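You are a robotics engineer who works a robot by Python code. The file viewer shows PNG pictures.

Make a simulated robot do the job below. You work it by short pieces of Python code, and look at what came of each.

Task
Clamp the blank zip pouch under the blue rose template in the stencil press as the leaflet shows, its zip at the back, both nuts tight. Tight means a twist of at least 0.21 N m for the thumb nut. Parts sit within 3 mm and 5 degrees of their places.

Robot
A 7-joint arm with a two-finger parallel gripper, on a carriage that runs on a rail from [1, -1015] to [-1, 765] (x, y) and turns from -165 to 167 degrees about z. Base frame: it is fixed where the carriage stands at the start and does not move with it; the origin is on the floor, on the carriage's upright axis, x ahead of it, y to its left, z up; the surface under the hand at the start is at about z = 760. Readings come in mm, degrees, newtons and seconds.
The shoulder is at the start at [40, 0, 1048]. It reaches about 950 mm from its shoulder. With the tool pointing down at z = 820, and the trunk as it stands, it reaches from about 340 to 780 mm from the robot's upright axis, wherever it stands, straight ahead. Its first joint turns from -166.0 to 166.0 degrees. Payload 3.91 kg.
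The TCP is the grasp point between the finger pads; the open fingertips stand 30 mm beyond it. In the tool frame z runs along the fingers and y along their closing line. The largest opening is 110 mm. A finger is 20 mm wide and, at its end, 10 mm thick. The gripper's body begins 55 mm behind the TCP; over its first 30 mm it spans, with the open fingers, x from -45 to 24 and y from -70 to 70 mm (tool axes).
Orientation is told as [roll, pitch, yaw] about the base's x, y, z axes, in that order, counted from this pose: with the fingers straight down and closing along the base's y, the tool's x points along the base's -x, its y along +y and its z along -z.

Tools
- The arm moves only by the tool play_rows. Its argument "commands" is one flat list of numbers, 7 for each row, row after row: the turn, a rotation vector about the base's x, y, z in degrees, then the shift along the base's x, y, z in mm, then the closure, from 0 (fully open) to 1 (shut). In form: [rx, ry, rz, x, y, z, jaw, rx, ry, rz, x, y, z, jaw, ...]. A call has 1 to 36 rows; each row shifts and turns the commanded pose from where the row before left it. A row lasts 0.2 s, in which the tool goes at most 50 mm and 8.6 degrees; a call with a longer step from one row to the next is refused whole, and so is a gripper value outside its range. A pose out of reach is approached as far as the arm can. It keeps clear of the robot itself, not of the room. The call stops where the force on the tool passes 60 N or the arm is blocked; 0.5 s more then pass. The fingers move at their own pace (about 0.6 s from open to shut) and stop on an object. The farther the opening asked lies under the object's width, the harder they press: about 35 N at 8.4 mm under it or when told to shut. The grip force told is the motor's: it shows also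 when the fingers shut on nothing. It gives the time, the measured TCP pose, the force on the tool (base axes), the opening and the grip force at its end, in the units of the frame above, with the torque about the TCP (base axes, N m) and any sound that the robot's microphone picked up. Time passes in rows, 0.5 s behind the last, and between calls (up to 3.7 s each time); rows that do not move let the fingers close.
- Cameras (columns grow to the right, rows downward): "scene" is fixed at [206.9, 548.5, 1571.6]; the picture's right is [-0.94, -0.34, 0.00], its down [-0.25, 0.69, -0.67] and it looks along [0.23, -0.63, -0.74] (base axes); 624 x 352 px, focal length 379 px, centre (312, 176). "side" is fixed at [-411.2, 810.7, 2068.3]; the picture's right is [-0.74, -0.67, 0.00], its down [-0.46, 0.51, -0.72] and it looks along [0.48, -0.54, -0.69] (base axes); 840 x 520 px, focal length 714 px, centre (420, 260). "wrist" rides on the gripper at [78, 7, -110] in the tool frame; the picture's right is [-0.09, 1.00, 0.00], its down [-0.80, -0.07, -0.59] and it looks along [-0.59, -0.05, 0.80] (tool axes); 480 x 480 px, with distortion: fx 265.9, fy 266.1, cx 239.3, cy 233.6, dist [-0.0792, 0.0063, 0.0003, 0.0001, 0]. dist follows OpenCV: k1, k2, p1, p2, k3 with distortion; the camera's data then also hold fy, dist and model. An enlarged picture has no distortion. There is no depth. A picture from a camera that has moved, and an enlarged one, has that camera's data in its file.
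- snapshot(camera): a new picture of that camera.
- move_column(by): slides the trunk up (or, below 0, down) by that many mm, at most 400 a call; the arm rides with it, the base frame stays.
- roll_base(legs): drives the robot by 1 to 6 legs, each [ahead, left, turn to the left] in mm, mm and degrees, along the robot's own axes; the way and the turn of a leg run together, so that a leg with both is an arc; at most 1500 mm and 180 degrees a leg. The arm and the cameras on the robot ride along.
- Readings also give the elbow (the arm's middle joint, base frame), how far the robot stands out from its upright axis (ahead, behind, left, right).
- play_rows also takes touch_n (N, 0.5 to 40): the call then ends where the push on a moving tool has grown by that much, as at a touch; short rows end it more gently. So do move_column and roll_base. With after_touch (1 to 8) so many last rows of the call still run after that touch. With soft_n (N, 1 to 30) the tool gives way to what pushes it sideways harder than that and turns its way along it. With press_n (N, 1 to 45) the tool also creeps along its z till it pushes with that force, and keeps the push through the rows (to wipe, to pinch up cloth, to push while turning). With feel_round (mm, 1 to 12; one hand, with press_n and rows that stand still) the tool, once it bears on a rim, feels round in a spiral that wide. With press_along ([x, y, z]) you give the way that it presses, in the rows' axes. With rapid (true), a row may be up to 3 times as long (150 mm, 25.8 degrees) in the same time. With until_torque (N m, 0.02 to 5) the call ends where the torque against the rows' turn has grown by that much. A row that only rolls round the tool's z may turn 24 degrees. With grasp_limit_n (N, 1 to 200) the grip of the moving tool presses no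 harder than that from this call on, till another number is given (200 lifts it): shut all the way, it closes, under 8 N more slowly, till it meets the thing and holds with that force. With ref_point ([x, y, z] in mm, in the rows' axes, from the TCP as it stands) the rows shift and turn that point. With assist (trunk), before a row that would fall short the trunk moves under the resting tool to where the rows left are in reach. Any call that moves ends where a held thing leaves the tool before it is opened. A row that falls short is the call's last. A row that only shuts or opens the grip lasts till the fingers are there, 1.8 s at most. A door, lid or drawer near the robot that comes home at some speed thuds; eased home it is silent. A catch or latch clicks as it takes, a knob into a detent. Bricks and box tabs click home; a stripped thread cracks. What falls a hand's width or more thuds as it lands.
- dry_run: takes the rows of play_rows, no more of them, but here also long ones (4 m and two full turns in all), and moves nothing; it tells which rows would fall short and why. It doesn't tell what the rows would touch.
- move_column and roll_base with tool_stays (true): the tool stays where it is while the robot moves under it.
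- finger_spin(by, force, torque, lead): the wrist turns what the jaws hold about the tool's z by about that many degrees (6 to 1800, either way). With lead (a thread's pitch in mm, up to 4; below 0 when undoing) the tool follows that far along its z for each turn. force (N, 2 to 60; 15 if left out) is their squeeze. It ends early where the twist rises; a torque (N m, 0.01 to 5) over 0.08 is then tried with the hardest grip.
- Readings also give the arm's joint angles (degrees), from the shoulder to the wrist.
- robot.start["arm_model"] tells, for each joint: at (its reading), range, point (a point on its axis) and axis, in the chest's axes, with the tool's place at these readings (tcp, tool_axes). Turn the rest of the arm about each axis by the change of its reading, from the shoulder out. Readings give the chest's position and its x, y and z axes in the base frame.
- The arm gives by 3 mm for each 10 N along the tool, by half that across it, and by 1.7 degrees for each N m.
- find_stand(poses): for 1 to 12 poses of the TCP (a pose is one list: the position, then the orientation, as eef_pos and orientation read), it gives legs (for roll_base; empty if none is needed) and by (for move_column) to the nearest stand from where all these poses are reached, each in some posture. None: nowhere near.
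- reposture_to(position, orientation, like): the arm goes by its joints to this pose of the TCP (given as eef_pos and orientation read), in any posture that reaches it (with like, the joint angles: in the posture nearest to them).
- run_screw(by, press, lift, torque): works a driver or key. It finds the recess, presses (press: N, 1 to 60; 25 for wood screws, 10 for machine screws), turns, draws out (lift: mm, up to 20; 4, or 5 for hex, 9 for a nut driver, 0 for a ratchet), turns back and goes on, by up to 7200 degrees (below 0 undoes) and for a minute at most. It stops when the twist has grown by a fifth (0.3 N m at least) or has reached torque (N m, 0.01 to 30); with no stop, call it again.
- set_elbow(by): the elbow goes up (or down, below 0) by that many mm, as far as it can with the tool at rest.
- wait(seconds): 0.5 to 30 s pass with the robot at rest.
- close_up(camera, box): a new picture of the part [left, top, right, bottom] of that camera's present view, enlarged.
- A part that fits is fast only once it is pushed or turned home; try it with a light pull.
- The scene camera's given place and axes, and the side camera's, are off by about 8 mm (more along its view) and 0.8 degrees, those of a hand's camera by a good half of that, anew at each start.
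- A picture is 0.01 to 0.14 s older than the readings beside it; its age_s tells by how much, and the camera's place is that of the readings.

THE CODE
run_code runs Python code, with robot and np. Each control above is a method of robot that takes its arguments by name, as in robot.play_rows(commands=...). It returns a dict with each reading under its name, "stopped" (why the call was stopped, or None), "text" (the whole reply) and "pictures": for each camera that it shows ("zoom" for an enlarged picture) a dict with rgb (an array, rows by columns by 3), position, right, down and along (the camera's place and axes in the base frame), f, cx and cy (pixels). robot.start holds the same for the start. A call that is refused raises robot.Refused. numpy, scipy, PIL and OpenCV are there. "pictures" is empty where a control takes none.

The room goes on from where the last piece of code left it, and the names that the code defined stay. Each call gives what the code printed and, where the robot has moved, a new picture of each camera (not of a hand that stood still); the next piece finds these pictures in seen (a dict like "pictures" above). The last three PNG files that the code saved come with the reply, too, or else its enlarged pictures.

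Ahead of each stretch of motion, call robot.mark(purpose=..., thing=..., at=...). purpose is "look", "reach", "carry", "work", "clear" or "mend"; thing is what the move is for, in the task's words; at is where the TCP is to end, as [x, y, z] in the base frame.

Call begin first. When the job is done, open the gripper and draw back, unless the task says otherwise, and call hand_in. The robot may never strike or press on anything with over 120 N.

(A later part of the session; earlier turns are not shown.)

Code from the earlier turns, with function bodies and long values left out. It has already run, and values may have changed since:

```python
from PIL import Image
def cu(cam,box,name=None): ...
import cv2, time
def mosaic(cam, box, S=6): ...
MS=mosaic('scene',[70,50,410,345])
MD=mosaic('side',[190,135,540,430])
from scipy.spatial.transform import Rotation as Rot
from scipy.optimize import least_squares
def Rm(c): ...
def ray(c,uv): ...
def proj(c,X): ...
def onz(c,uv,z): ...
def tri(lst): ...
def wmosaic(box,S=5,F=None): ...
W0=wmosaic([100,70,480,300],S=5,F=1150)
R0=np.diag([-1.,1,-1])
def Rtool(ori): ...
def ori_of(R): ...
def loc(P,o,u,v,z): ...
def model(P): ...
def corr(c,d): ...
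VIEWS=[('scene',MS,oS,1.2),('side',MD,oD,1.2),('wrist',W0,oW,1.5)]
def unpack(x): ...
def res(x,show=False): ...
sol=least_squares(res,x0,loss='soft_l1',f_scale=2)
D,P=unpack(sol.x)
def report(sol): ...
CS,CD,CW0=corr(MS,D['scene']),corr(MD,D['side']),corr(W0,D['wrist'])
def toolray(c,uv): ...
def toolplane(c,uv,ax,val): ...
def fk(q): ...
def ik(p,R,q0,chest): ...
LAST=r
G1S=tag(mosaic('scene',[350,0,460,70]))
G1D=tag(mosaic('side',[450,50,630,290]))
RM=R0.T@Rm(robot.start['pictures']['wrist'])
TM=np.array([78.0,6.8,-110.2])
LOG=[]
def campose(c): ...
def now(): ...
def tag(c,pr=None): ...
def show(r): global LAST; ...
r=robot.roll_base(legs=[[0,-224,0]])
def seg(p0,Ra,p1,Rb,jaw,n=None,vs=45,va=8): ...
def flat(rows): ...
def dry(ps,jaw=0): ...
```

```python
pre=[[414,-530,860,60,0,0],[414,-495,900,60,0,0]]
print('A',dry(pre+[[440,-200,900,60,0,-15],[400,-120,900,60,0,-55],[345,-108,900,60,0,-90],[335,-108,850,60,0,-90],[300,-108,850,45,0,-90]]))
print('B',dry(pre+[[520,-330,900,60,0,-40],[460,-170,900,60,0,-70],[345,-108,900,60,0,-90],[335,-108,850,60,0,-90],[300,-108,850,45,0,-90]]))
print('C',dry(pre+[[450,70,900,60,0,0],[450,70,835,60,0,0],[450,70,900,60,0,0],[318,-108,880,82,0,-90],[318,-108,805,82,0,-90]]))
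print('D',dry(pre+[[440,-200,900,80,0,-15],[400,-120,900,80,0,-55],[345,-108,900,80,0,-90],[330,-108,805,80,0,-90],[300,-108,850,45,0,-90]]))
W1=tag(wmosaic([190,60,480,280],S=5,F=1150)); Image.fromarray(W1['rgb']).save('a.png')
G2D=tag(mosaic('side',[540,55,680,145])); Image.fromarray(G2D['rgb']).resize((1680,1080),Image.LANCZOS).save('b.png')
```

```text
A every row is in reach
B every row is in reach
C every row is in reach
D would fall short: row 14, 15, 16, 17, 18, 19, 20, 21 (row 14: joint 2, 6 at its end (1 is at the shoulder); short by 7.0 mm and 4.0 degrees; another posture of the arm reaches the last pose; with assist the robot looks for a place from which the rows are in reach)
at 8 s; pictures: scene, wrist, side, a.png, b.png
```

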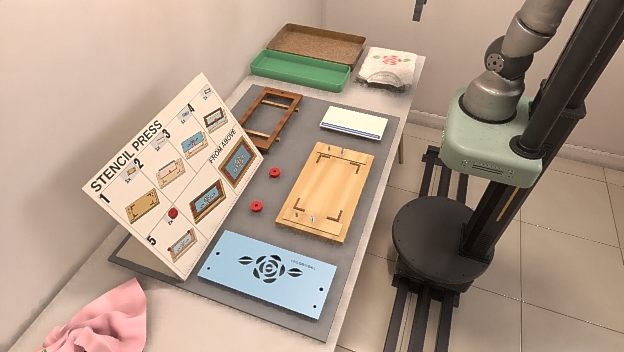

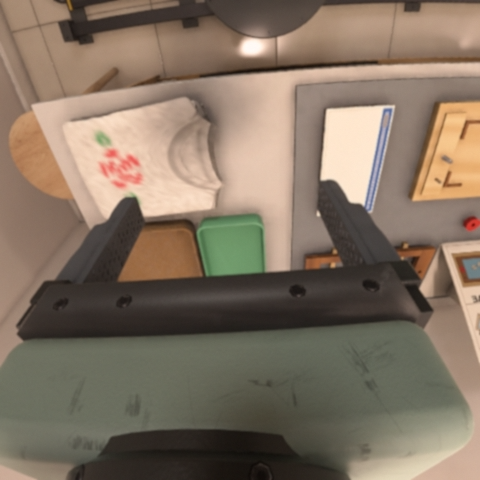

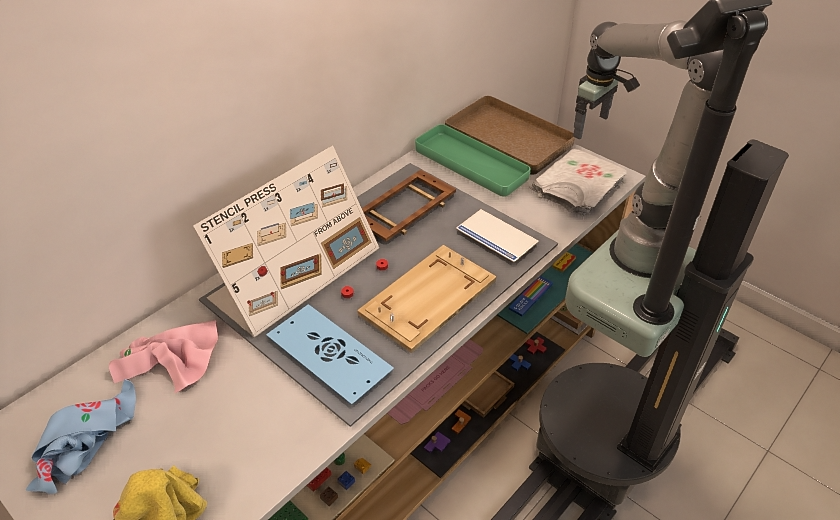

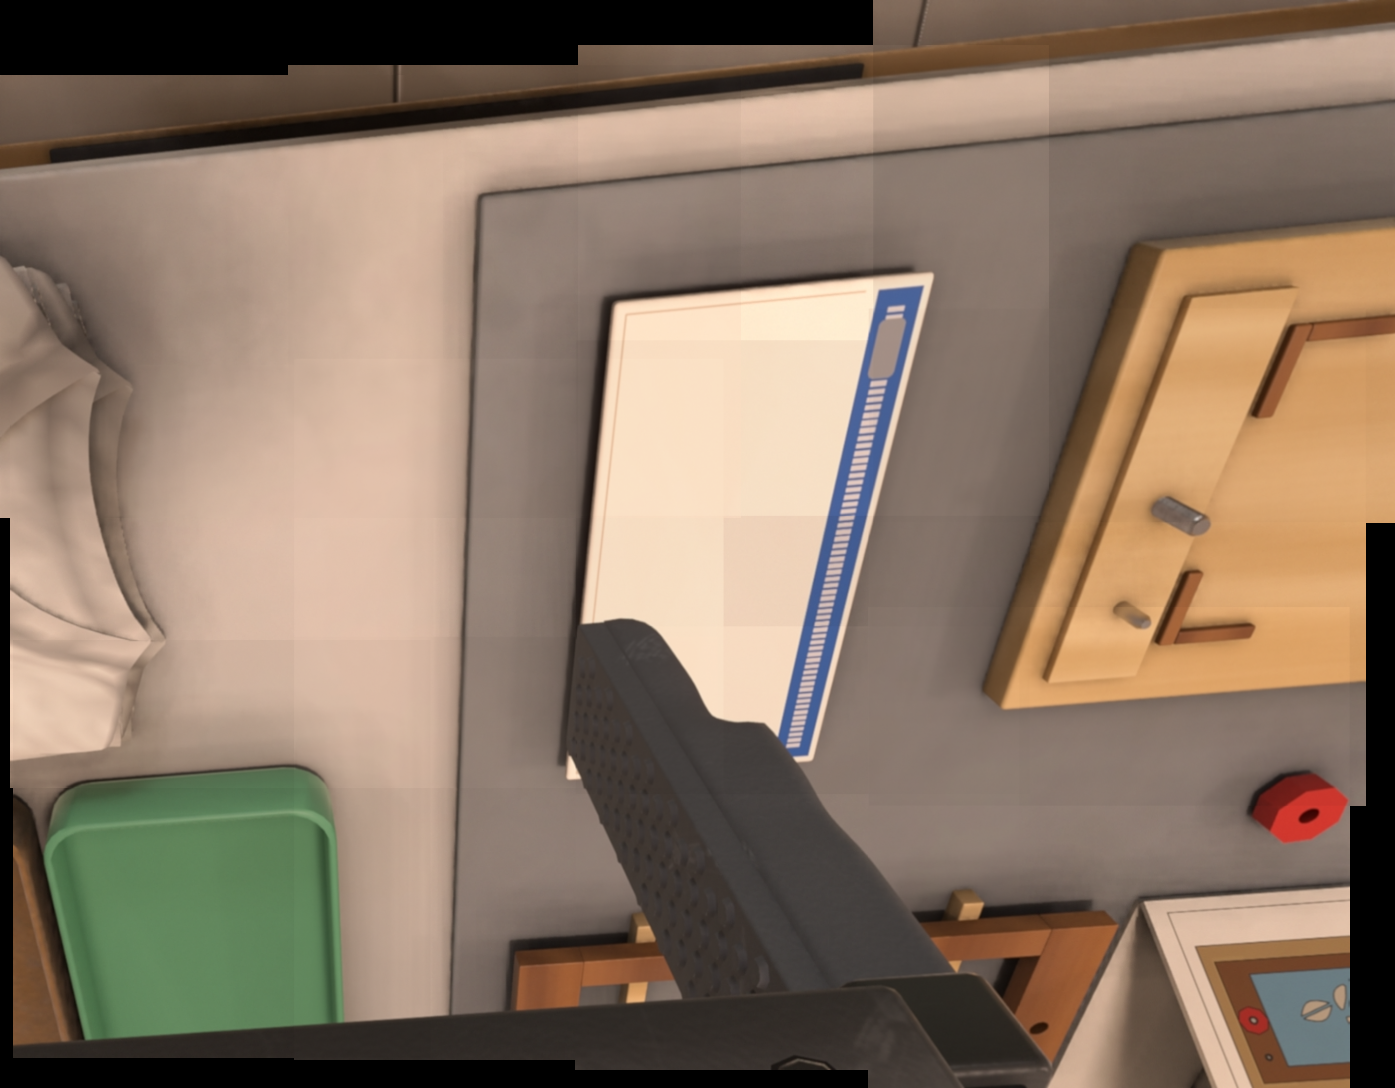

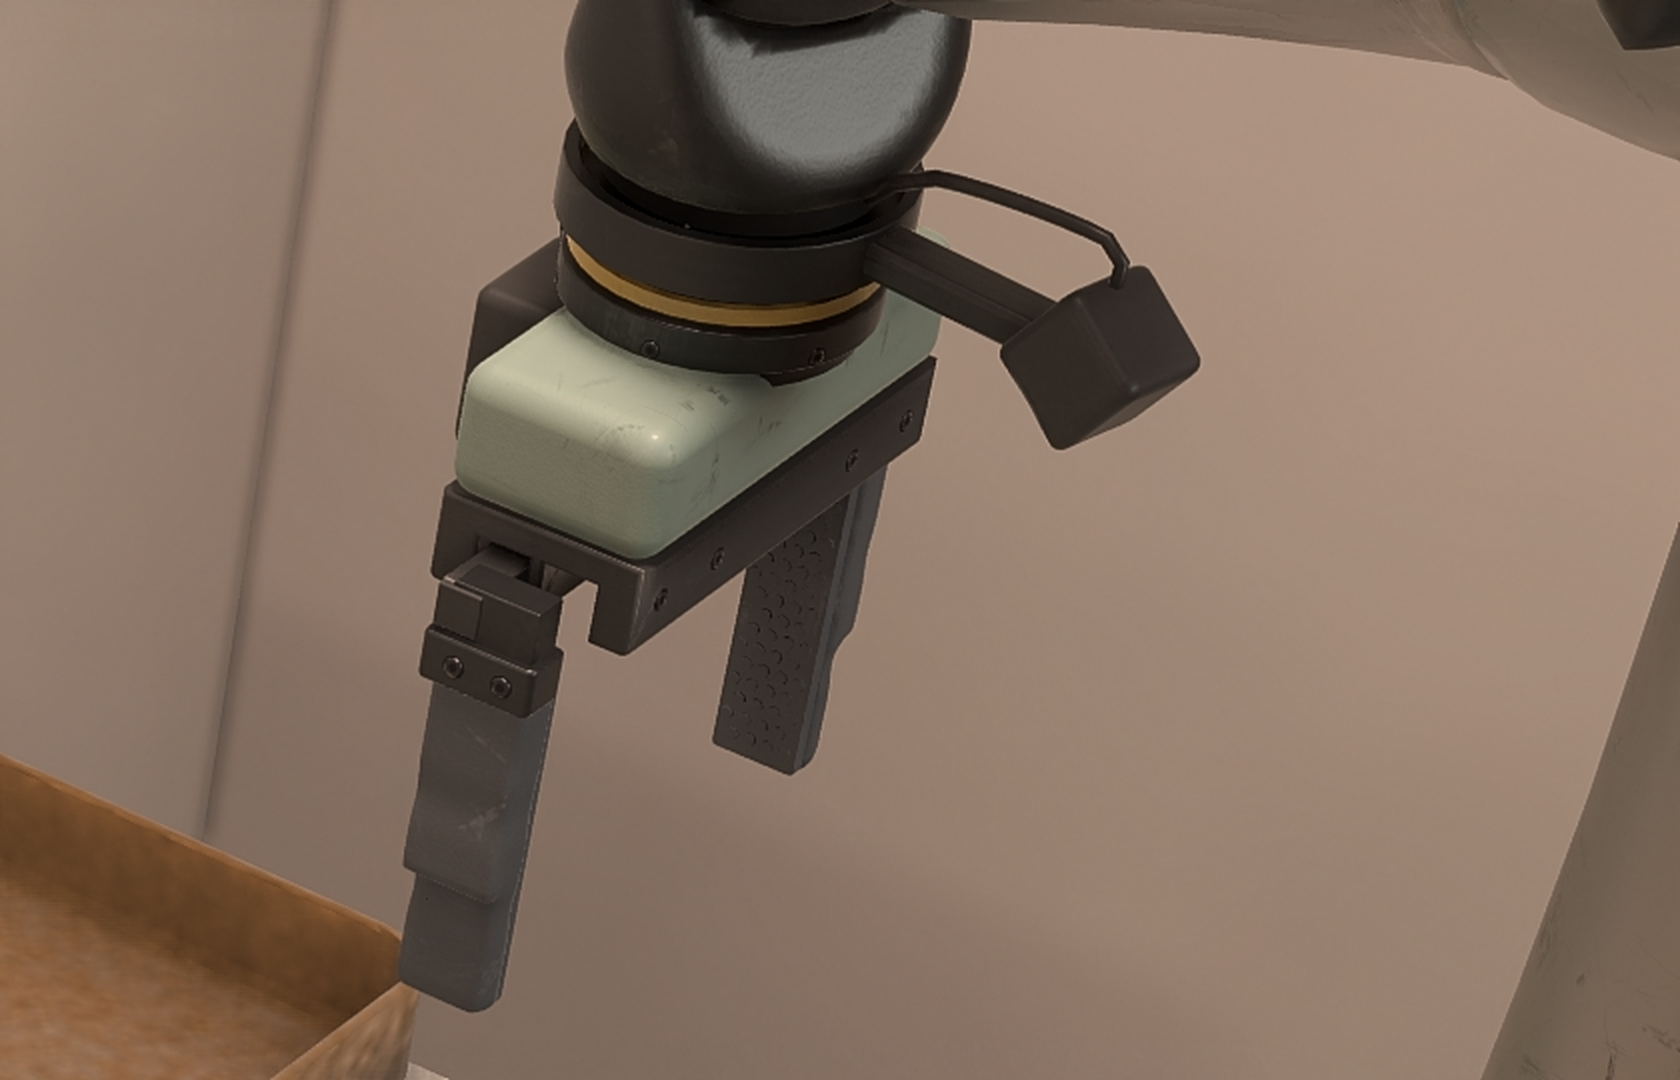

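```python
oW1=dict(q1=(569,778),q2=(617,302),q3=(934,273),q4=(812,760),b1=(1003,709),b2=(1162,250),b1b=(984,690),b2b=(1134,243),sR=(1199,523),pR=(1144,622),nR=(1309,815),f2=(517,966),f3=(1118,925),m2=(482,197),
 r1=(1049,681),r2=(1191,297),r3=(1298,288),r4=(1137,675),k1=(1166,644),k2=(1297,326),fhB2=(1039,1028))
VIEWS.append(('wrist',W1,oW1,1.5))
VIEWS.append(('side',G1D,dict(q2=(532,1145),m2=(649,1160)),1.2))
h=lambda u,v:((u+.5)/2-.5,(v+.5)/2-.5)
TOOLOBS=[('wrist',W0,dict(g1=(1222,1032),g2=(893,1053),tpp=(992,574),tmp=(980,692),tpm=(188,643),tmm=(229,756)),4),
 ('side',G2D,dict(g1=h(661,600),g2=h(717,559),g3=h(852,460),g4=h(906,421),hm=h(452,666),hp=h(500,687),tmm=h(712,742),tpm=h(792,774)),1),
 ('side',G1D,dict(g1=(539,573),g2=(571,549),g3=(649,492),g4=(680,469),hm=(429,607),hp=(454,619),tmm=(592,630),tpm=(634,649)),1),
 ('scene',G1S,dict(hm=h(641,370),hp=h(699,380)),1)]
P.pop('bH',None); P.update(gx=21,g1=42,g2=23,gz=-58,hx=6,hy=15,hz=-46,fw=9.5)
keys=list(P)
def toolmodel(P,gap=110):
    g=gap/2
    return dict(g1=(P['gx'],P['g1'],P['gz']),g2=(P['gx'],P['g2'],P['gz']),g3=(P['gx'],-P['g2'],P['gz']),g4=(P['gx'],-P['g1'],P['gz']),hm=(-P['hx'],g+P['hy'],P['hz']),hp=(P['hx'],g+P['hy'],P['hz']),
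      hm2=(-P['hx'],-g-P['hy'],P['hz']),hp2=(P['hx'],-g-P['hy'],P['hz']),tpp=(P['fw'],g,30),tmp=(-P['fw'],g,30),tpm=(P['fw'],-g,30),tmm=(-P['fw'],-g,30))
EXTRA=[]
def res(x,show=False):
    D,P=unpack(x); X=model(P); r=[]
    for cam,c,o,s in VIEWS:
        cc=corr(c,D[cam]); ns=[n for n in o if n in X]
        e=proj(cc,np.array([X[n] for n in ns]))-np.array([o[n] for n in ns]); r+=list((e/s).ravel())
        if show: print(cam,{n:tuple(np.round(v,1).tolist()) for n,v in zip(ns,e) if np.abs(v).max()>2*s},np.sqrt((e**2).mean()))
    for cam,c,o,s in TOOLOBS:
        cc=corr(c,D[cam]); Rt=Rtool(c['ori']); T=toolmodel(P,c.get('gap',109.9))
        e=proj(cc,np.array([c['tcp']+Rt@np.array(T[a]) for a in o]))-np.array(list(o.values())); r+=list((e/s).ravel())
        if show: print('tool',cam,e.ravel())
    for cam,sp,sa in (('scene',6,0.5),('side',6,0.5),('wrist',3,0.3)):
        r+=list(D[cam][:3]/np.array([sp,sp,sp*1.7]))+list(D[cam][3:]/sa)
    for n,v,s in EXTRA: r.append((P[n]-v)/s)
    return np.array(r)
def solve():
    global D,P,CS,CD,sol
    x0=np.r_[D['scene'],D['side'],D['wrist'],[P[a] for a in keys]]
    sol=least_squares(res,x0,loss='soft_l1',f_scale=2); D,P=unpack(sol.x); res(sol.x,True); report(sol)
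    CS,CD=corr(MS,D['scene']),corr(MD,D['side'])
solve()
CW1=corr(W1,D['wrist']); CG=corr(G1D,D['side'])
print('shirt',tri([(CW1,(166,642)),(CG,(475,824))]),tri([(CW1,(133,388)),(CG,(790,992))]),tri([(CW1,(98,372)),(CG,(864,944))]))
print('tray',tri([(CW1,(322,822)),(CG,(325,820))]))
```

```text
scene {'r2': (-0.3, 3.4)} 0.8755637479845179
side {'q3': (-2.7, 0.3), 'm4': (-0.7, -3.5), 'k1': (1.1, -3.1)} 0.9010013634868438
wrist {'b2': (4.4, 3.0), 'b4': (-3.7, -0.0), 'k4': (-3.7, -0.1)} 1.458857594993818
wrist {'k1': (-3.4, 0.8)} 1.226189434971203
side {} 0.7941882079263896
tool wrist [ 0.29 -0.81  0.79 -0.5  -6.21 -1.67 -5.56  3.79  5.85 -2.11  6.74 -0.41]
tool side [-0.11 -0.03 -0.03 -0.06 -0.24  0.25 -0.38  0.11  0.25  0.71  0.32  0.44 -0.08 -0.29 -0.51  0.43]
tool side [-0.23 -0.4   0.32 -0.21  0.2  -0.18  0.23  0.12 -0.24  0.37 -0.5   0.24  0.25 -0.95 -1.05 -0.73]
tool scene [ 0.78 -0.62  1.15 -0.57]
{'scene': array([-12.73,   3.13,  -6.89,   0.18,   0.23,  -0.36]), 'side': array([ -6.95,   2.63, -16.99,   0.12,  -0.27,  -0.16]), 'wrist': array([ 7.15, -0.95, -4.99, -0.01, -0.12,  0.35])}
{'bx': (406.5, 0.5), 'by': (-104.2, 0.6), 'ba': (0.1, 0.0), 'bz': (781.2, 0.6), 'bL': (320.8, 0.4), 'bW': (180.4, 0.3), 'sD': (262.2, 0.3), 'sH': (28.0, 0.4), 'pX': (42.6, 0.2), 'pH': (21.4, 0.4), 'rH': (5.4, 0.3), 'rO': (148.9, 0.2), 'rI': (112.9, 0.2), 'rW': (150.4, 0.3), 'kH': (4.9, 0.4), 'kL': (106.8, 0.2), 'kW': (62.0, 0.2), 'tx': (456.7, 0.7), 'ty': (188.0, 0.8), 'ta': (90.1, 0.1), 'tz': (777.1, 0.9), 'tL': (294.4, 0.6), 'tW': (132.7, 0.4), 'fx': (694.5, 0.7), 'fy': (-321.2, 0.7), 'fa': (0.0, 0.1), 'fz': (787.2, 0.7), 'fL': (293.9, 0.6), 'fW': (141.0, 0.7), 'fH': (11.7, 0.7), 'qx': (416.5, 0.5), 'qy': (-396.0, 0.6), 'qa': (90.0, 0.1), 'qz': (780.7, 0.6), 'qL': (200.1, 0.4), 'qW':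 (109.3, 0.4), 'nRx': (569.5, 0.7), 'nRy': (-103.4, 0.8), 'nLx': (564.3, 0.8), 'nLy': (26.7, 0.8), 'nz': (780.6, 0.8), 'mx': (556.7, 0.7), 'my': (-103.1, 0.7), 'ma': (0.1, 0.0), 'mz': (764.4, 0.7), 'mL': (783.7, 0.8), 'mW': (552.5, 0.9), 'gx': (23.0, 0.3), 'g1': (46.0, 0.2), 'g2': (25.3, 0.2), 'gz': (-63.7, 0.3), 'hx': (5.6, 0.2), 'hy': (17.7, 0.6), 'hz': (-48.7, 0.5), 'fw': (9.8, 0.2)}
shirt (array([ 454.3 , -623.  ,  777.87]), [np.float64(19.433273858954692), np.float64(19.433273858954802)]) (array([ 313.91, -630.53,  771.02]), [np.float64(17.77369965624808), np.float64(17.77369965624817)]) (array([ 292.57, -639.45,  809.43]), [np.float64(23.550911556286866), np.float64(23.550911556286923)])
tray (array([ 521.96, -564.41,  793.14]), [np.float64(0.47884310336231767), np.float64(0.47884310336237246)])
at 8 s; pictures: none, as the robot has not moved
```

```python
from scipy.interpolate import PchipInterpolator
def jaw_of(gap): return float(np.clip(1-gap/110,0,1))
JAW=0.0
def plan(wps,jaw=None,vs=42,va=7.5,start=None,nmin=2,jwin=(0,1)):
    """smooth rows through waypoints [x,y,z,roll,pitch,yaw]"""
    if start is None:
        p,R=now(); start=np.r_[p,ori_of(R)]
    A=np.array([start]+[list(w) for w in wps],float)
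    for i in range(1,len(A)): A[i,5]=A[i-1,5]+(A[i,5]-A[i-1,5]+180)%360-180
    dl=[max(np.linalg.norm(A[i+1,:3]-A[i,:3])/vs,np.degrees(Rot.from_matrix(Rtool(A[i+1,3:])@Rtool(A[i,3:]).T).magnitude())/va,1e-3) for i in range(len(A)-1)]
    s=np.r_[0,np.cumsum(dl)]; f=PchipInterpolator(s,A)
    n=max(nmin,int(np.ceil(s[-1]))+1)
    while True:
        w=np.ones(n)
        if n>=3: w[0]=.55;w[-1]=.45
        u=np.r_[0,np.cumsum(w)]/w.sum(); B=f(u*s[-1]); rows=[]
        j1=JAW if jaw is None else jaw
        for i in range(n):
            rv=np.degrees(Rot.from_matrix(Rtool(B[i+1,3:])@Rtool(B[i,3:]).T).as_rotvec())
            rows.append(list(rv)+list(B[i+1,:3]-B[i,:3])+[JAW+(j1-JAW)*float(np.clip((u[i+1]-jwin[0])/(jwin[1]-jwin[0]),0,1))])
        a=np.array(rows)
        if np.linalg.norm(a[:,:3],axis=1).max()<8.5 and np.linalg.norm(a[:,3:6],axis=1).max()<min(49,vs*1.25): return rows
        n+=1
def play(rows,**kw):
    global JAW
    r=robot.play_rows(commands=flat(rows),**kw); JAW=rows[-1][6]; show(r); return r
def tcp_for_tip(tip,ori,gap): return np.array(tip,float)-Rtool(ori)@np.array([0,-gap/2,30])
def tip_now(gap): 
    p,R=now(); return p+R@np.array([0,-gap/2,30])
o=[78,0,0]; pp=tcp_for_tip([416.5,-472,785],o,110); print(pp)
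print(dry([list(pp)+o,[416,-470,835]+o,[416,-470,890,68,0,0],[440,-200,900,62,0,-15],[400,-120,900,62,0,-55],[345,-104,870,62,0,-90],[335,-104,840,62,0,-90],[300,-104,850,45,0,-90],[450,70,900,60,0,0],[450,70,835,60,0,0],[318,-104,880,80,0,-90],[318,-104,805,80,0,-90]]))
```

```text
[ 416.5  -489.91  845.04]
every row is in reach
at 8 s; pictures: scene, wrist, side
```

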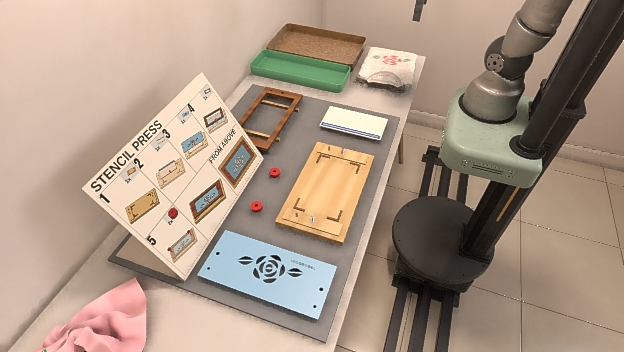

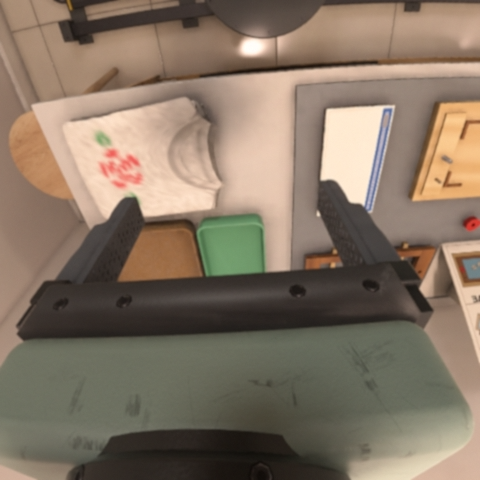

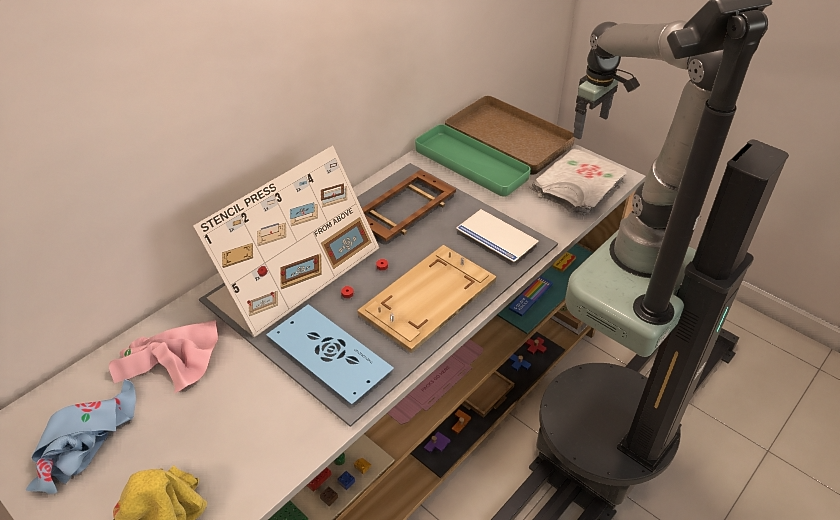

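```python
o=[78,0,0]; pp=tcp_for_tip([416.5,-468,790],o,110)
robot.mark(purpose="reach",thing="blank zip pouch",at=[416.5,-459,835])
rows=plan([[385,-530,985,48,0,0],list(pp)+o]); print(len(rows),robot.dry_run(commands=flat(rows))['text'])
play(rows); print('tip',tip_now(110),'target',pp)
W2=tag(wmosaic([0,0,300,300],S=4,F=900)); Image.fromarray(W2['rgb']).save('a.png')
G3D=tag(mosaic('side',[440,110,640,280])); Image.fromarray(G3D['rgb']).save('b.png')
G3S=tag(mosaic('scene',[300,20,440,150])); Image.fromarray(G3S['rgb']).save('c.png')
```

```text
12 every row is in reach
t 10.5 pos [ 417.31 -485.49  850.59] ori [78.05  0.03 -0.07] | read [418.9, -485.5, 849.7] [78.1, 0.0, 0.0] F [-0.6, -1.2, -0.4] M [0.02, -0.02, 0.03] gap 109.9 0.1 q [41.2, 55.3, 14.3, 116.1, 52.6, 73.9, -75.1] stop None
    ["joints allow a turn about the tool's z of: [260.0, -180.0]"]
tip [ 417.3  -467.52  790.57] target [ 416.5  -485.91  850.04]
at 10 s; pictures: scene, wrist, side, a.png, b.png, c.png
```

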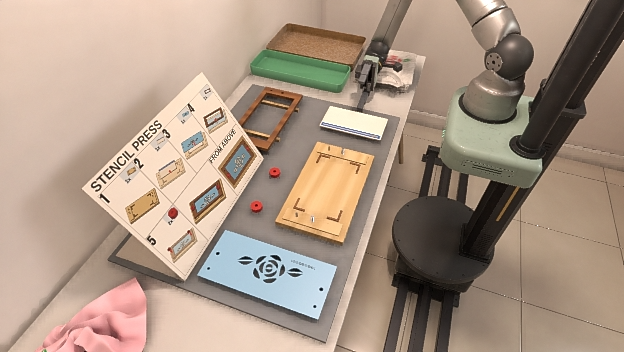

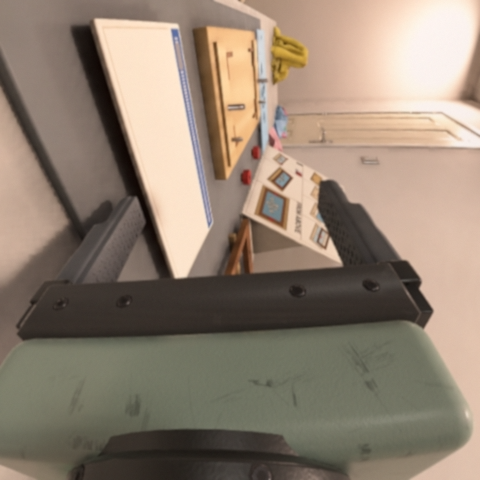

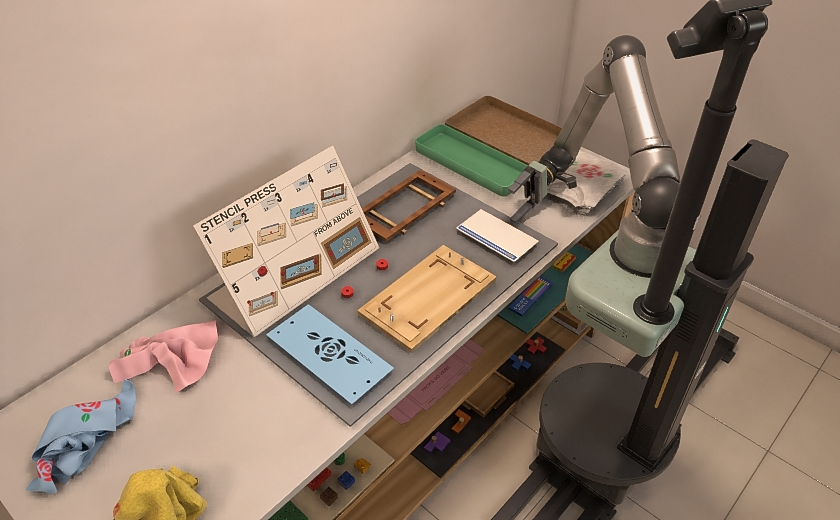

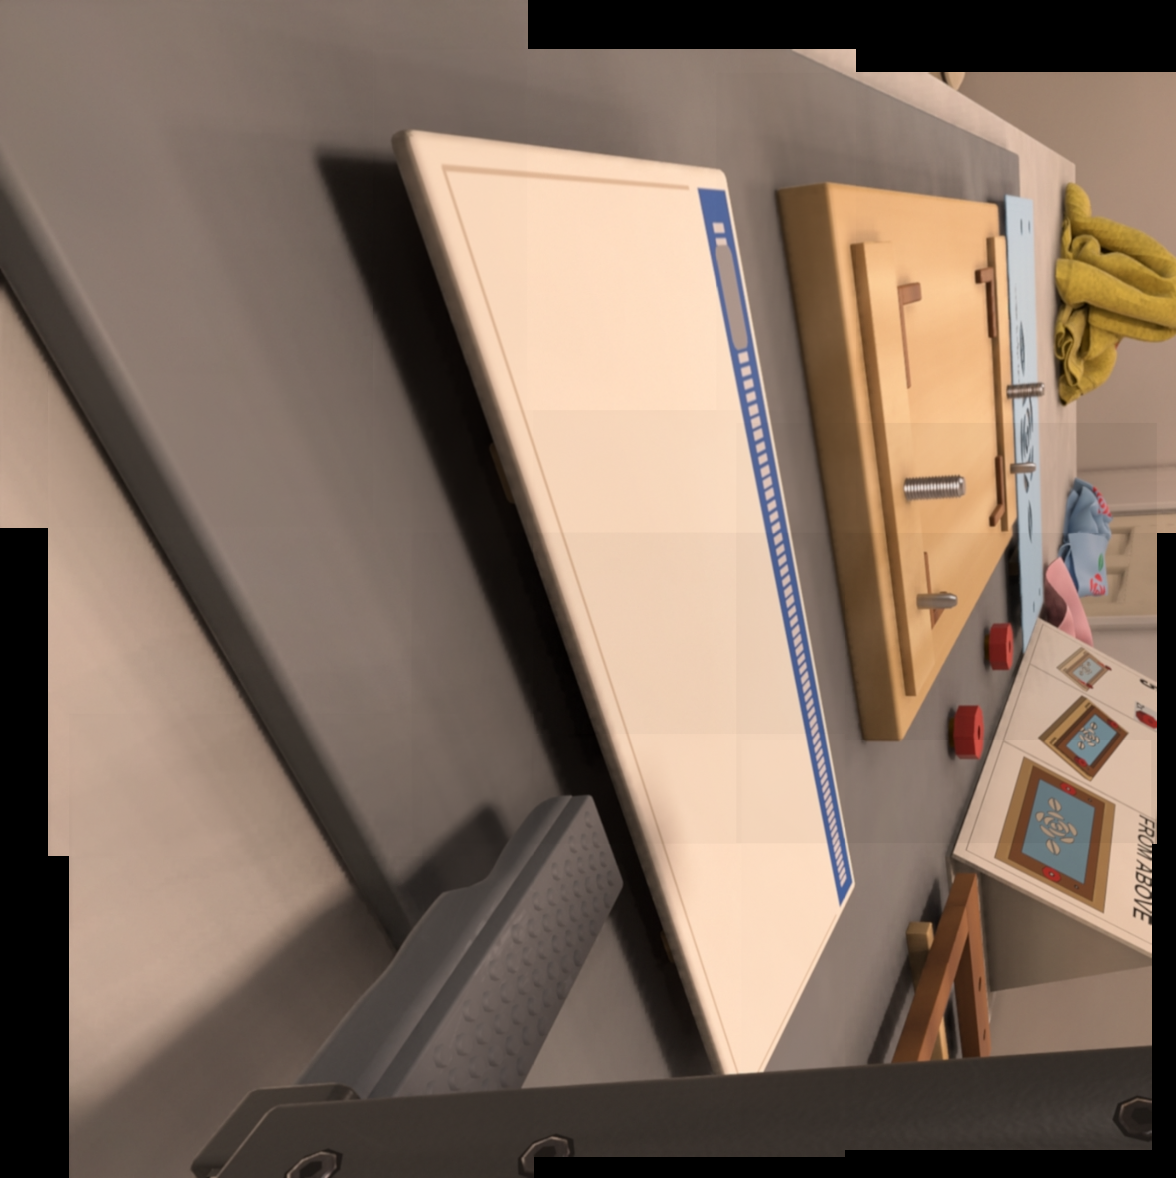

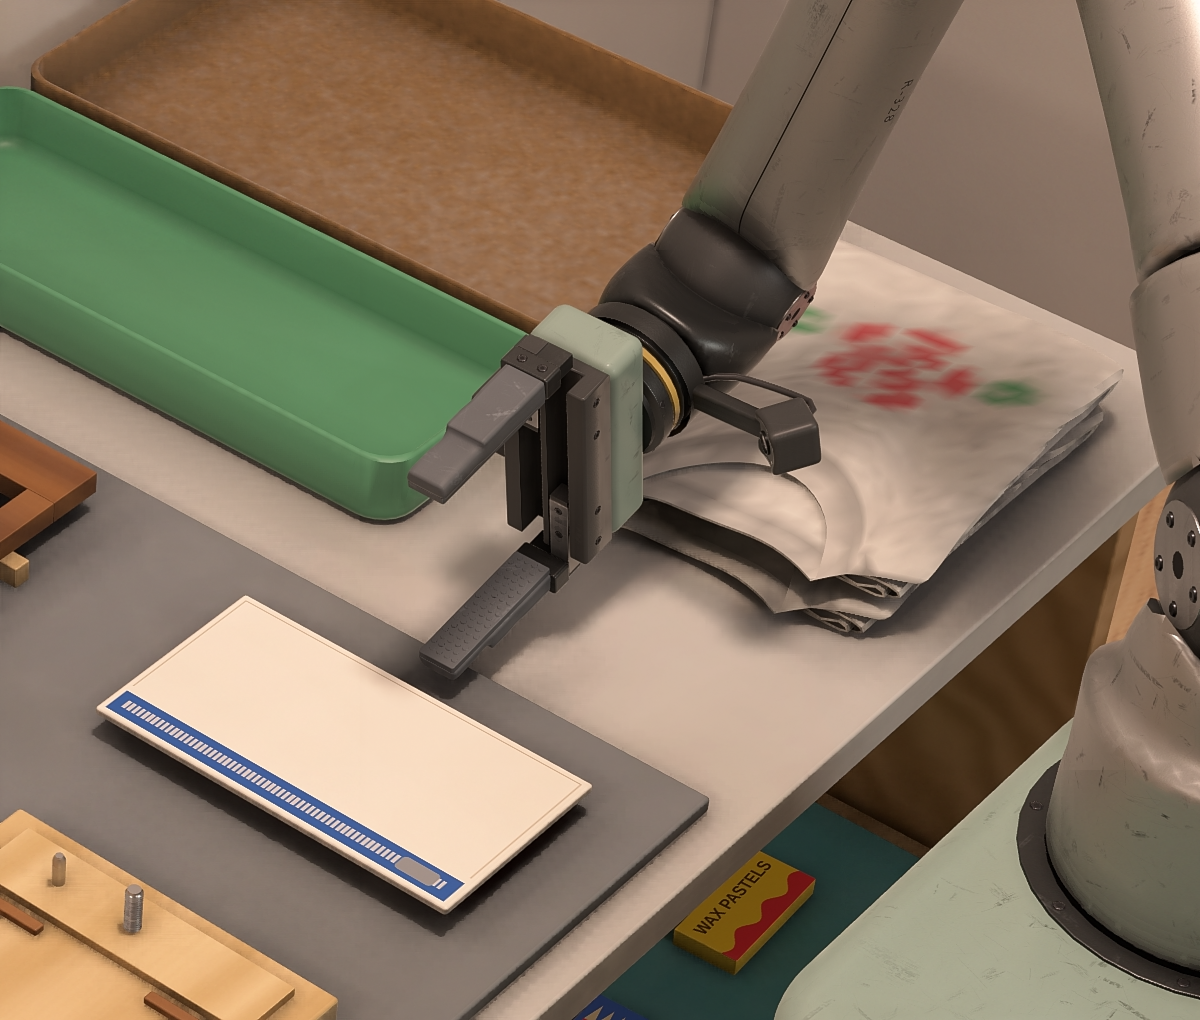

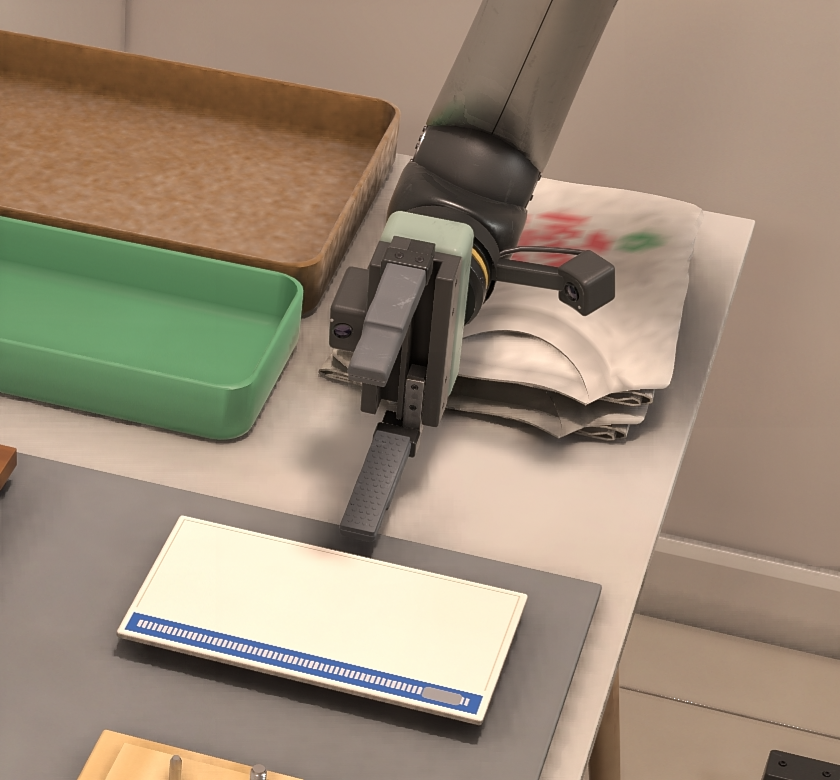

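```python
VIEWS.append(('wrist',W2,dict(q3=(725,170),q4=(855,885),b2=(829,183),b2b=(778,189),b1=(901,741),b1b=(863,740),r2=(863,243),r1=(916,694),sR=(965,486),sL=(1045,389),pR=(957,600),pL=(1036,467),nR=(979,732),nL=(1010,647),tB=(1006,195),tC=(1032,199),m3=(1019,154),f3=(977,874)),1.2))
VIEWS.append(('wrist',W2,dict(q2=(409,130)),3))
TOOLOBS+=[('wrist',W2,dict(g4=(313,1168),g3=(546,1156)),3),
 ('side',G3D,dict(g1=(597,402),g2=(597,435),g3=(598,510),g4=(598,541),hm=(522,358),hp=(542,369),tmm=(419,650),tpm=(452,669)),1),
 ('scene',G3S,dict(hm=(400,255),hp=(420,259),tmm=(340,526),tpm=(374,534)),1)]
solve()
C2=corr(W2,D['wrist'])
def onplane(c,uv,ax,val):
    o,d=ray(c,uv); return o+d*(val-o[ax])/d[ax]
ye=P['qy']-55
print('pouch lower edge',[onplane(C2,uv,1,ye) for uv in [(391,140),(513,502),(724,1074)]])
print('batten',[onz(C2,uv,P['mz']) for uv in [(489,447),(508,500),(662,935),(670,958)]])
print('nut bottom',onplane(C2,(953,732),1,P['nRy']-14))
```

```text
scene {'r2': (0.1, 3.4)} 0.8384730041202325
side {'k1': (1.3, -3.2), 'k2': (-0.1, -2.5)} 0.9177579990656548
wrist {'q3': (-3.1, -1.3), 'b2': (3.9, 3.1), 'b4': (-4.8, 0.4), 'f2': (-3.4, 1.0), 'k4': (-4.7, 0.1)} 1.851623596880304
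wrist {'b2': (4.0, 0.7), 'sR': (4.9, 3.3), 'pR': (4.5, 2.2), 'f2': (3.4, 0.4), 'm2': (6.6, 0.1), 'r3': (3.0, -0.4), 'k2': (3.9, 0.1)} 2.1391332378181107
side {} 1.2461516203275882
wrist {'b2b': (-2.6, 1.8)} 0.9940687191772276
wrist {} 2.8832826281384096
tool wrist [  2.07  -3.9    3.23  -3.36 -10.12  -4.94  -9.25  -1.07  11.18  -6.31  11.04  -5.78]
tool side [-0.02 -0.61  0.33 -0.86  0.26 -0.7   0.37 -1.04  1.13  0.    1.11 -0.36 -0.99  2.71 -1.33  3.41]
tool side [-0.99 -0.09 -0.09 -0.18  0.04 -0.39  0.4  -0.36 -0.01  0.4  -0.35  0.19 -1.15  2.89 -2.35  3.1 ]
tool scene [-0.21  0.45  0.    0.47]
tool wrist [ 3.48  1.12  3.69 -2.21]
tool side [-0.47  0.84 -0.03 -0.17  0.01  0.43  0.43 -0.36  0.63 -0.04  1.02 -0.96 -1.08  0.16 -0.28 -0.48]
tool scene [-0.78  0.18 -0.24  0.23 -0.06 -1.5  -0.44 -1.88]
{'scene': array([-12.39,   2.27,  -2.96,   0.32,   0.32,  -0.38]), 'side': array([-7.51,  2.12, -9.29,  0.19, -0.19, -0.11]), 'wrist': array([ 6.65, -0.16, -6.93, -0.04,  0.03,  0.36])}
{'bx': (405.0, 0.3), 'by': (-105.0, 0.3), 'ba': (0.1, 0.0), 'bz': (786.4, 0.3), 'bL': (319.6, 0.4), 'bW': (179.4, 0.3), 'sD': (260.6, 0.3), 'sH': (28.1, 0.3), 'pX': (42.3, 0.2), 'pH': (21.6, 0.4), 'rH': (5.2, 0.3), 'rO': (148.3, 0.2), 'rI': (112.5, 0.2), 'rW': (149.4, 0.2), 'kH': (4.7, 0.4), 'kL': (106.4, 0.2), 'kW': (61.6, 0.2), 'tx': (454.9, 0.4), 'ty': (185.7, 0.5), 'ta': (90.0, 0.1), 'tz': (782.6, 0.5), 'tL': (292.1, 0.4), 'tW': (131.7, 0.4), 'fx': (691.2, 0.4), 'fy': (-321.0, 0.4), 'fa': (0.0, 0.1), 'fz': (792.6, 0.4), 'fL': (292.4, 0.7), 'fW': (140.1, 0.7), 'fH': (11.9, 0.7), 'qx': (415.0, 0.2), 'qy': (-395.7, 0.3), 'qa': (90.0, 0.1), 'qz': (785.5, 0.2), 'qL': (199.3, 0.3), 'qW': (108.9, 0.4), 'nRx': (566.8, 0.4), 'nRy': (-104.2, 0.5), 'nLx': (561.7, 0.5), 'nLy': (25.4, 0.5), 'nz': (786.1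, 0.4), 'mx': (554.0, 0.4), 'my': (-104.1, 0.4), 'ma': (0.1, 0.0), 'mz': (769.9, 0.4), 'mL': (779.3, 0.7), 'mW': (548.1, 0.6), 'gx': (23.1, 0.2), 'g1': (46.2, 0.2), 'g2': (25.3, 0.2), 'gz': (-65.2, 0.2), 'hx': (5.6, 0.1), 'hy': (16.7, 0.3), 'hz': (-49.8, 0.3), 'fw': (9.7, 0.2)}
pouch lower edge [array([ 315.89, -450.73,  782.15]), array([ 362.04, -450.73,  781.43]), array([ 498.96, -450.73,  784.56])]
batten [array([ 355.49, -436.32,  769.86]), array([ 364.3 , -436.23,  769.86]), array([ 466.03, -435.99,  769.86]), array([ 473.46, -436.02,  769.86])]
nut bottom [ 559.89 -118.25  773.74]
at 10 s; pictures: none, as the robot has not moved
```

```python
P.update(tipz=29,tipg=0,ox=0,oy=0); keys=list(P)
def toolmodel(P,gap=110):
    g=gap/2; t=g+P['tipg']; z=P['tipz']
    T=dict(g1=(P['gx'],P['g1'],P['gz']),g2=(P['gx'],P['g2'],P['gz']),g3=(P['gx'],-P['g2'],P['gz']),g4=(P['gx'],-P['g1'],P['gz']),hm=(-P['hx'],g+P['hy'],P['hz']),hp=(P['hx'],g+P['hy'],P['hz']),
      hm2=(-P['hx'],-g-P['hy'],P['hz']),hp2=(P['hx'],-g-P['hy'],P['hz']),tpp=(P['fw'],t,z),tmp=(-P['fw'],t,z),tpm=(P['fw'],-t,z),tmm=(-P['fw'],-t,z))
    return {a:np.array(b)+[P['ox'],P['oy'],0] for a,b in T.items()}
solve()
C2=corr(W2,D['wrist']); ye=P['qy']-55
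print('pouch lower edge',[onplane(C2,uv,1,ye) for uv in [(391,140),(513,502),(724,1074)]])
print('batten',[onz(C2,uv,P['mz']) for uv in [(489,447),(508,500),(662,935),(670,958)]])
print('mat side',onplane(C2,(0,272),1,P['my']-P['mL']/2),onplane(C2,(0,165),1,P['my']-P['mL']/2))
CW0=corr(W0,D['wrist'])
for uv in [(992,574),(1045,568),(1062,574),(1075,590),(1122,660),(1175,673),(1250,775)]: print(toolplane(CW0,uv,0,10+P['ox']))
print([ (l[3].T@(l[0]-l[2])) for l in LOG])
```

```text
scene {'r2': (-0.1, 3.7)} 0.8450407555407279
side {'q3': (-2.5, 0.4), 'm4': (-0.2, -3.2), 'k1': (1.2, -3.5)} 0.9090785721050452
wrist {'b2': (4.8, 2.0), 'b4': (-4.3, 0.1), 'k4': (-3.8, -0.3)} 1.622998327595747
wrist {'sR': (3.0, 3.1), 'f2': (3.0, 0.2), 'm2': (4.3, 0.4), 'k1': (-3.2, 0.8)} 1.4699197013109286
side {} 1.1335396852407387
wrist {} 0.7733901426244734
wrist {} 3.158278398001019
tool wrist [ 0.68 -1.66  1.2  -1.44  0.92 -2.21  0.94  2.39 -0.46 -2.51  0.23 -1.49]
tool side [-0.35 -0.14 -0.07 -0.31 -0.25 -0.02 -0.21 -0.28  0.11  0.5   0.06  0.23  0.04  0.08 -0.33  0.91]
tool side [-0.69 -0.37  0.09 -0.35  0.02 -0.35  0.27 -0.21 -0.41  0.14 -0.8   0.01  0.57 -0.7  -0.67 -0.37]
tool scene [-0.22 -0.4  -0.02 -0.31]
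tool wrist [-0.09  1.83  0.43 -1.26]
tool side [-0.21  1.93  0.16  0.65  0.04  0.7   0.39 -0.34  0.76  0.55  1.11 -0.31 -0.44  0.92  0.3   0.39]
tool scene [-0.55  0.41 -0.03  0.52 -0.1  -0.97 -0.54 -1.27]
{'scene': array([-10.68,   1.76,  -7.74,   0.22,   0.36,  -0.48]), 'side': array([ -5.64,  -0.77, -18.32,   0.05,  -0.19,  -0.22]), 'wrist': array([ 5.47, -1.08, -9.45,  0.07,  0.01,  0.29])}
{'bx': (402.1, 3.1), 'by': (-104.9, 0.3), 'ba': (0.1, 0.0), 'bz': (785.4, 0.3), 'bL': (320.5, 0.4), 'bW': (180.1, 0.3), 'sD': (261.5, 0.3), 'sH': (28.2, 0.3), 'pX': (42.4, 0.2), 'pH': (21.6, 0.3), 'rH': (5.3, 0.3), 'rO': (148.8, 0.2), 'rI': (112.8, 0.2), 'rW': (150.0, 0.2), 'kH': (4.9, 0.3), 'kL': (106.8, 0.2), 'kW': (61.9, 0.2), 'tx': (452.1, 3.1), 'ty': (186.8, 0.5), 'ta': (90.1, 0.1), 'tz': (781.3, 0.5), 'tL': (293.4, 0.4), 'tW': (132.4, 0.4), 'fx': (689.4, 3.1), 'fy': (-321.2, 0.4), 'fa': (0.1, 0.1), 'fz': (791.4, 0.4), 'fL': (293.3, 0.6), 'fW': (140.3, 0.6), 'fH': (11.9, 0.7), 'qx': (412.5, 3.1), 'qy': (-396.7, 0.3), 'qa': (90.1, 0.1), 'qz': (784.6, 0.3), 'qL': (199.9, 0.3), 'qW': (109.2, 0.4), 'nRx': (564.5, 3.1), 'nRy': (-103.9, 0.5), 'nLx': (559.4, 3.1), 'nLy': (26.0, 0.5), 'nz': (784.9, 0.4), 'mx': (551.7, 3.1), 'my': (-103.8, 0.4), 'ma': (0.2, 0.0), 'mz': (768.7, 0.4), 'mL': (782.5, 0.7), 'mW': (550.2, 0.6), 'gx': (23.3, 0.2), 'g1': (46.2, 0.2), 'g2': (25.3, 0.2), 'gz': (-66.8, 0.3), 'hx': (5.6, 0.1), 'hy': (17.0, 0.3), 'hz': (-51.3, 0.3), 'fw': (9.8, 0.2), 'tipz': (28.1, 0.3), 'tipg': (1.5, 0.2), 'ox': (2.3, 3.1), 'oy': (-1.2, 0.3)}
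pouch lower edge [array([ 313.17, -451.68,  780.78]), array([ 359.56, -451.68,  780.14]), array([ 496.86, -451.68,  783.53])]
batten [array([ 352.92, -437.54,  768.74]), array([ 361.75, -437.43,  768.74]), array([ 463.82, -436.94,  768.74]), array([ 471.28, -436.96,  768.74])]
mat side [ 324.62 -495.04  756.55] [ 316.06 -495.04  764.71]
[12.34 54.86 26.99]
[12.34 62.09 27.44]
[12.34 63.72 25.23]
[12.34 63.95 20.33]
[12.34 63.76  1.76]
[12.34 68.46 -2.06]
[ 12.34  68.27 -22.51]
[array([ 0.5, -1.5, -0.5]), array([-0.74, -0.23,  0.97]), array([-0.48, -0.31,  0.13]), array([-1.59, -0.88,  0.17])]
at 10 s; pictures: none, as the robot has not moved
```

```python
dT=np.array([-0.5,-1.1,0.1]); TM=TM-dT
for c in (W0,W1,W2,G1S,G1D,G2D,G3D,G3S): c['tcp']=c['tcp']+Rtool(c['ori'])@dT
EXTRA=[('ox',0,0.5)]; P['ox']=0;P['oy']=0
import io,contextlib
with contextlib.redirect_stdout(io.StringIO()): solve()
report(sol)
t=tip_now(110); print(t)
o=[78,0,0]
d=np.array([415,-459,781])-t
rows=[[0,0,0]+list(d/3)+[0]]*3+[[0,0,0,0,0.3,-0.6,0]]*10
play(rows,touch_n=2); print('tip',tip_now(110))
```

```text
{'scene': array([-13.26,   1.07,  -7.07,   0.22,   0.35,  -0.48]), 'side': array([ -7.65,  -2.  , -16.94,   0.05,  -0.19,  -0.22]), 'wrist': array([ 5.71,  1.12, -7.8 ,  0.06,  0.01,  0.3 ])}
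{'bx': (404.9, 0.6), 'by': (-104.9, 0.3), 'ba': (0.1, 0.0), 'bz': (785.4, 0.3), 'bL': (320.5, 0.4), 'bW': (180.1, 0.3), 'sD': (261.5, 0.3), 'sH': (28.2, 0.3), 'pX': (42.4, 0.2), 'pH': (21.6, 0.3), 'rH': (5.3, 0.3), 'rO': (148.8, 0.2), 'rI': (112.8, 0.2), 'rW': (150.0, 0.2), 'kH': (4.9, 0.3), 'kL': (106.8, 0.2), 'kW': (61.9, 0.2), 'tx': (454.9, 0.6), 'ty': (186.8, 0.5), 'ta': (90.1, 0.1), 'tz': (781.3, 0.5), 'tL': (293.4, 0.4), 'tW': (132.4, 0.4), 'fx': (692.2, 0.6), 'fy': (-321.2, 0.4), 'fa': (0.1, 0.1), 'fz': (791.4, 0.4), 'fL': (293.3, 0.6), 'fW': (140.3, 0.6), 'fH': (11.9, 0.7), 'qx': (415.2, 0.6), 'qy': (-396.7, 0.3), 'qa': (90.1, 0.1), 'qz': (784.6, 0.3), 'qL': (199.9, 0.3), 'qW': (109.2, 0.4), 'nRx': (567.2, 0.7), 'nRy': (-103.9, 0.5), 'nLx': (562.2, 0.7), 'nLy': (26.0, 0.5), 'nz': (784.9, 0.4), 'mx': (554.4, 0.7), 'my': (-103.8, 0.4), 'ma': (0.2, 0.0), 'mz': (768.7, 0.4), 'mL': (782.5, 0.7), 'mW': (550.2, 0.6), 'gx': (23.3, 0.2), 'g1': (46.2, 0.2), 'g2': (25.3, 0.2), 'gz': (-66.9, 0.3), 'hx': (5.6, 0.1), 'hy': (17.0, 0.3), 'hz': (-51.4, 0.3), 'fw': (9.8, 0.2), 'tipz': (28.0, 0.3), 'tipg': (1.5, 0.2), 'ox': (0.1, 0.5), 'oy': (-0.1, 0.3)}
[ 417.8  -467.65  789.48]
t 13.0 pos [ 414.57 -474.79  838.47] ori [77.86  0.01 -0.04] | read [415.1, -473.9, 839.8] [78.0, 0.0, -0.1] F [-1.0, -0.4, 0.2] M [0.03, 0.03, -0.02] gap 109.8 0.0 q [40.7, 56.7, 14.7, 116.9, 53.5, 72.0, -76.6] stop stopped in row 10: the force on the tool changed by as much as was asked; the commanded pose now lies on the row's line, as far along as the tool got
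    ["joints allow a turn about the tool's z of: [260.0, -180.0]", "stopped in row 10: the force on the tool changed by as much as was asked; the commanded pose now lies on the row's line, as far along as the tool got"]
tip [ 414.58 -457.03  778.39]
at 13 s; pictures: scene, wrist, side
```

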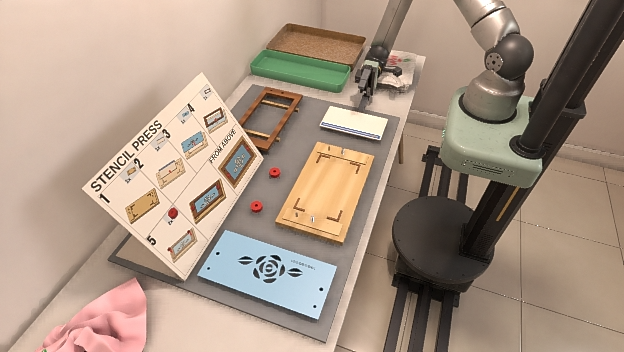

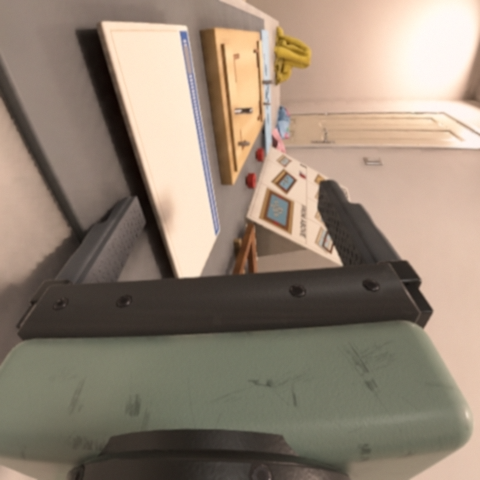

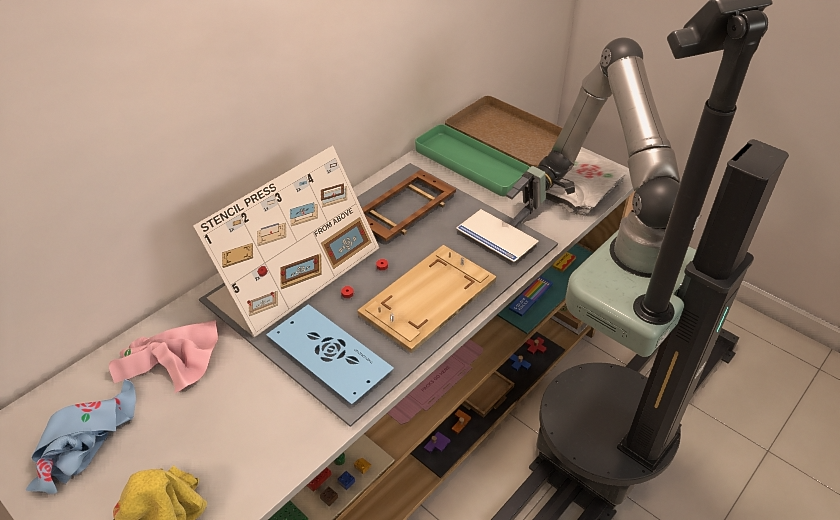

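```python
rows=[[0,0,0,0.15,3,0.1,0]]*4+[[0,0,0,0,2,0,0]]*2+[[0,0,0,0,1.3,0,0]]
play(rows,touch_n=6); print('tip',tip_now(110))
W3=tag(wmosaic([60,0,260,290],S=4,F=900)); 
def overlay(c,cam,polys,name=None,pts=None,scale=1):
    cc=corr(c,D[cam]); im=c['rgb'].copy()
    if scale!=1: im=cv2.resize(im,None,fx=scale,fy=scale,interpolation=cv2.INTER_CUBIC)
    f=lambda X:((proj(cc,np.array(X))+.5)*scale-.5)
    for pl in polys: cv2.polylines(im,[np.round(f(pl)*16).astype(np.int32)],True,(0,255,0),1,cv2.LINE_AA,4)
    for q in (pts if pts is not None else []): cv2.circle(im,tuple(np.round(f(q)*16).astype(int).tolist()),24,(255,0,255),-1,cv2.LINE_AA,4)
    if name: Image.fromarray(im).save(name)
    return im
X=model(P); overlay(W3,'wrist',[[X[a] for a in ('q1','q2','q3','q4')]],'a.png');
```

```text
t 14.7 pos [ 414.64 -458.17  838.89] ori [77.93  0.02 -0.13] | read [414.6, -456.3, 839.6] [77.9, -0.1, -0.1] F [0.1, 0.5, 0.0] M [-0.05, 0.0, 0.03] gap 109.9 0.1 q [39.8, 56.6, 15.9, 118.2, 55.1, 70.2, -77.2] stop None
    ["joints allow a turn about the tool's z of: [260.0, -180.0]"]
tip [ 414.66 -440.33  778.83]
at 15 s; pictures: scene, wrist, side, a.png
```

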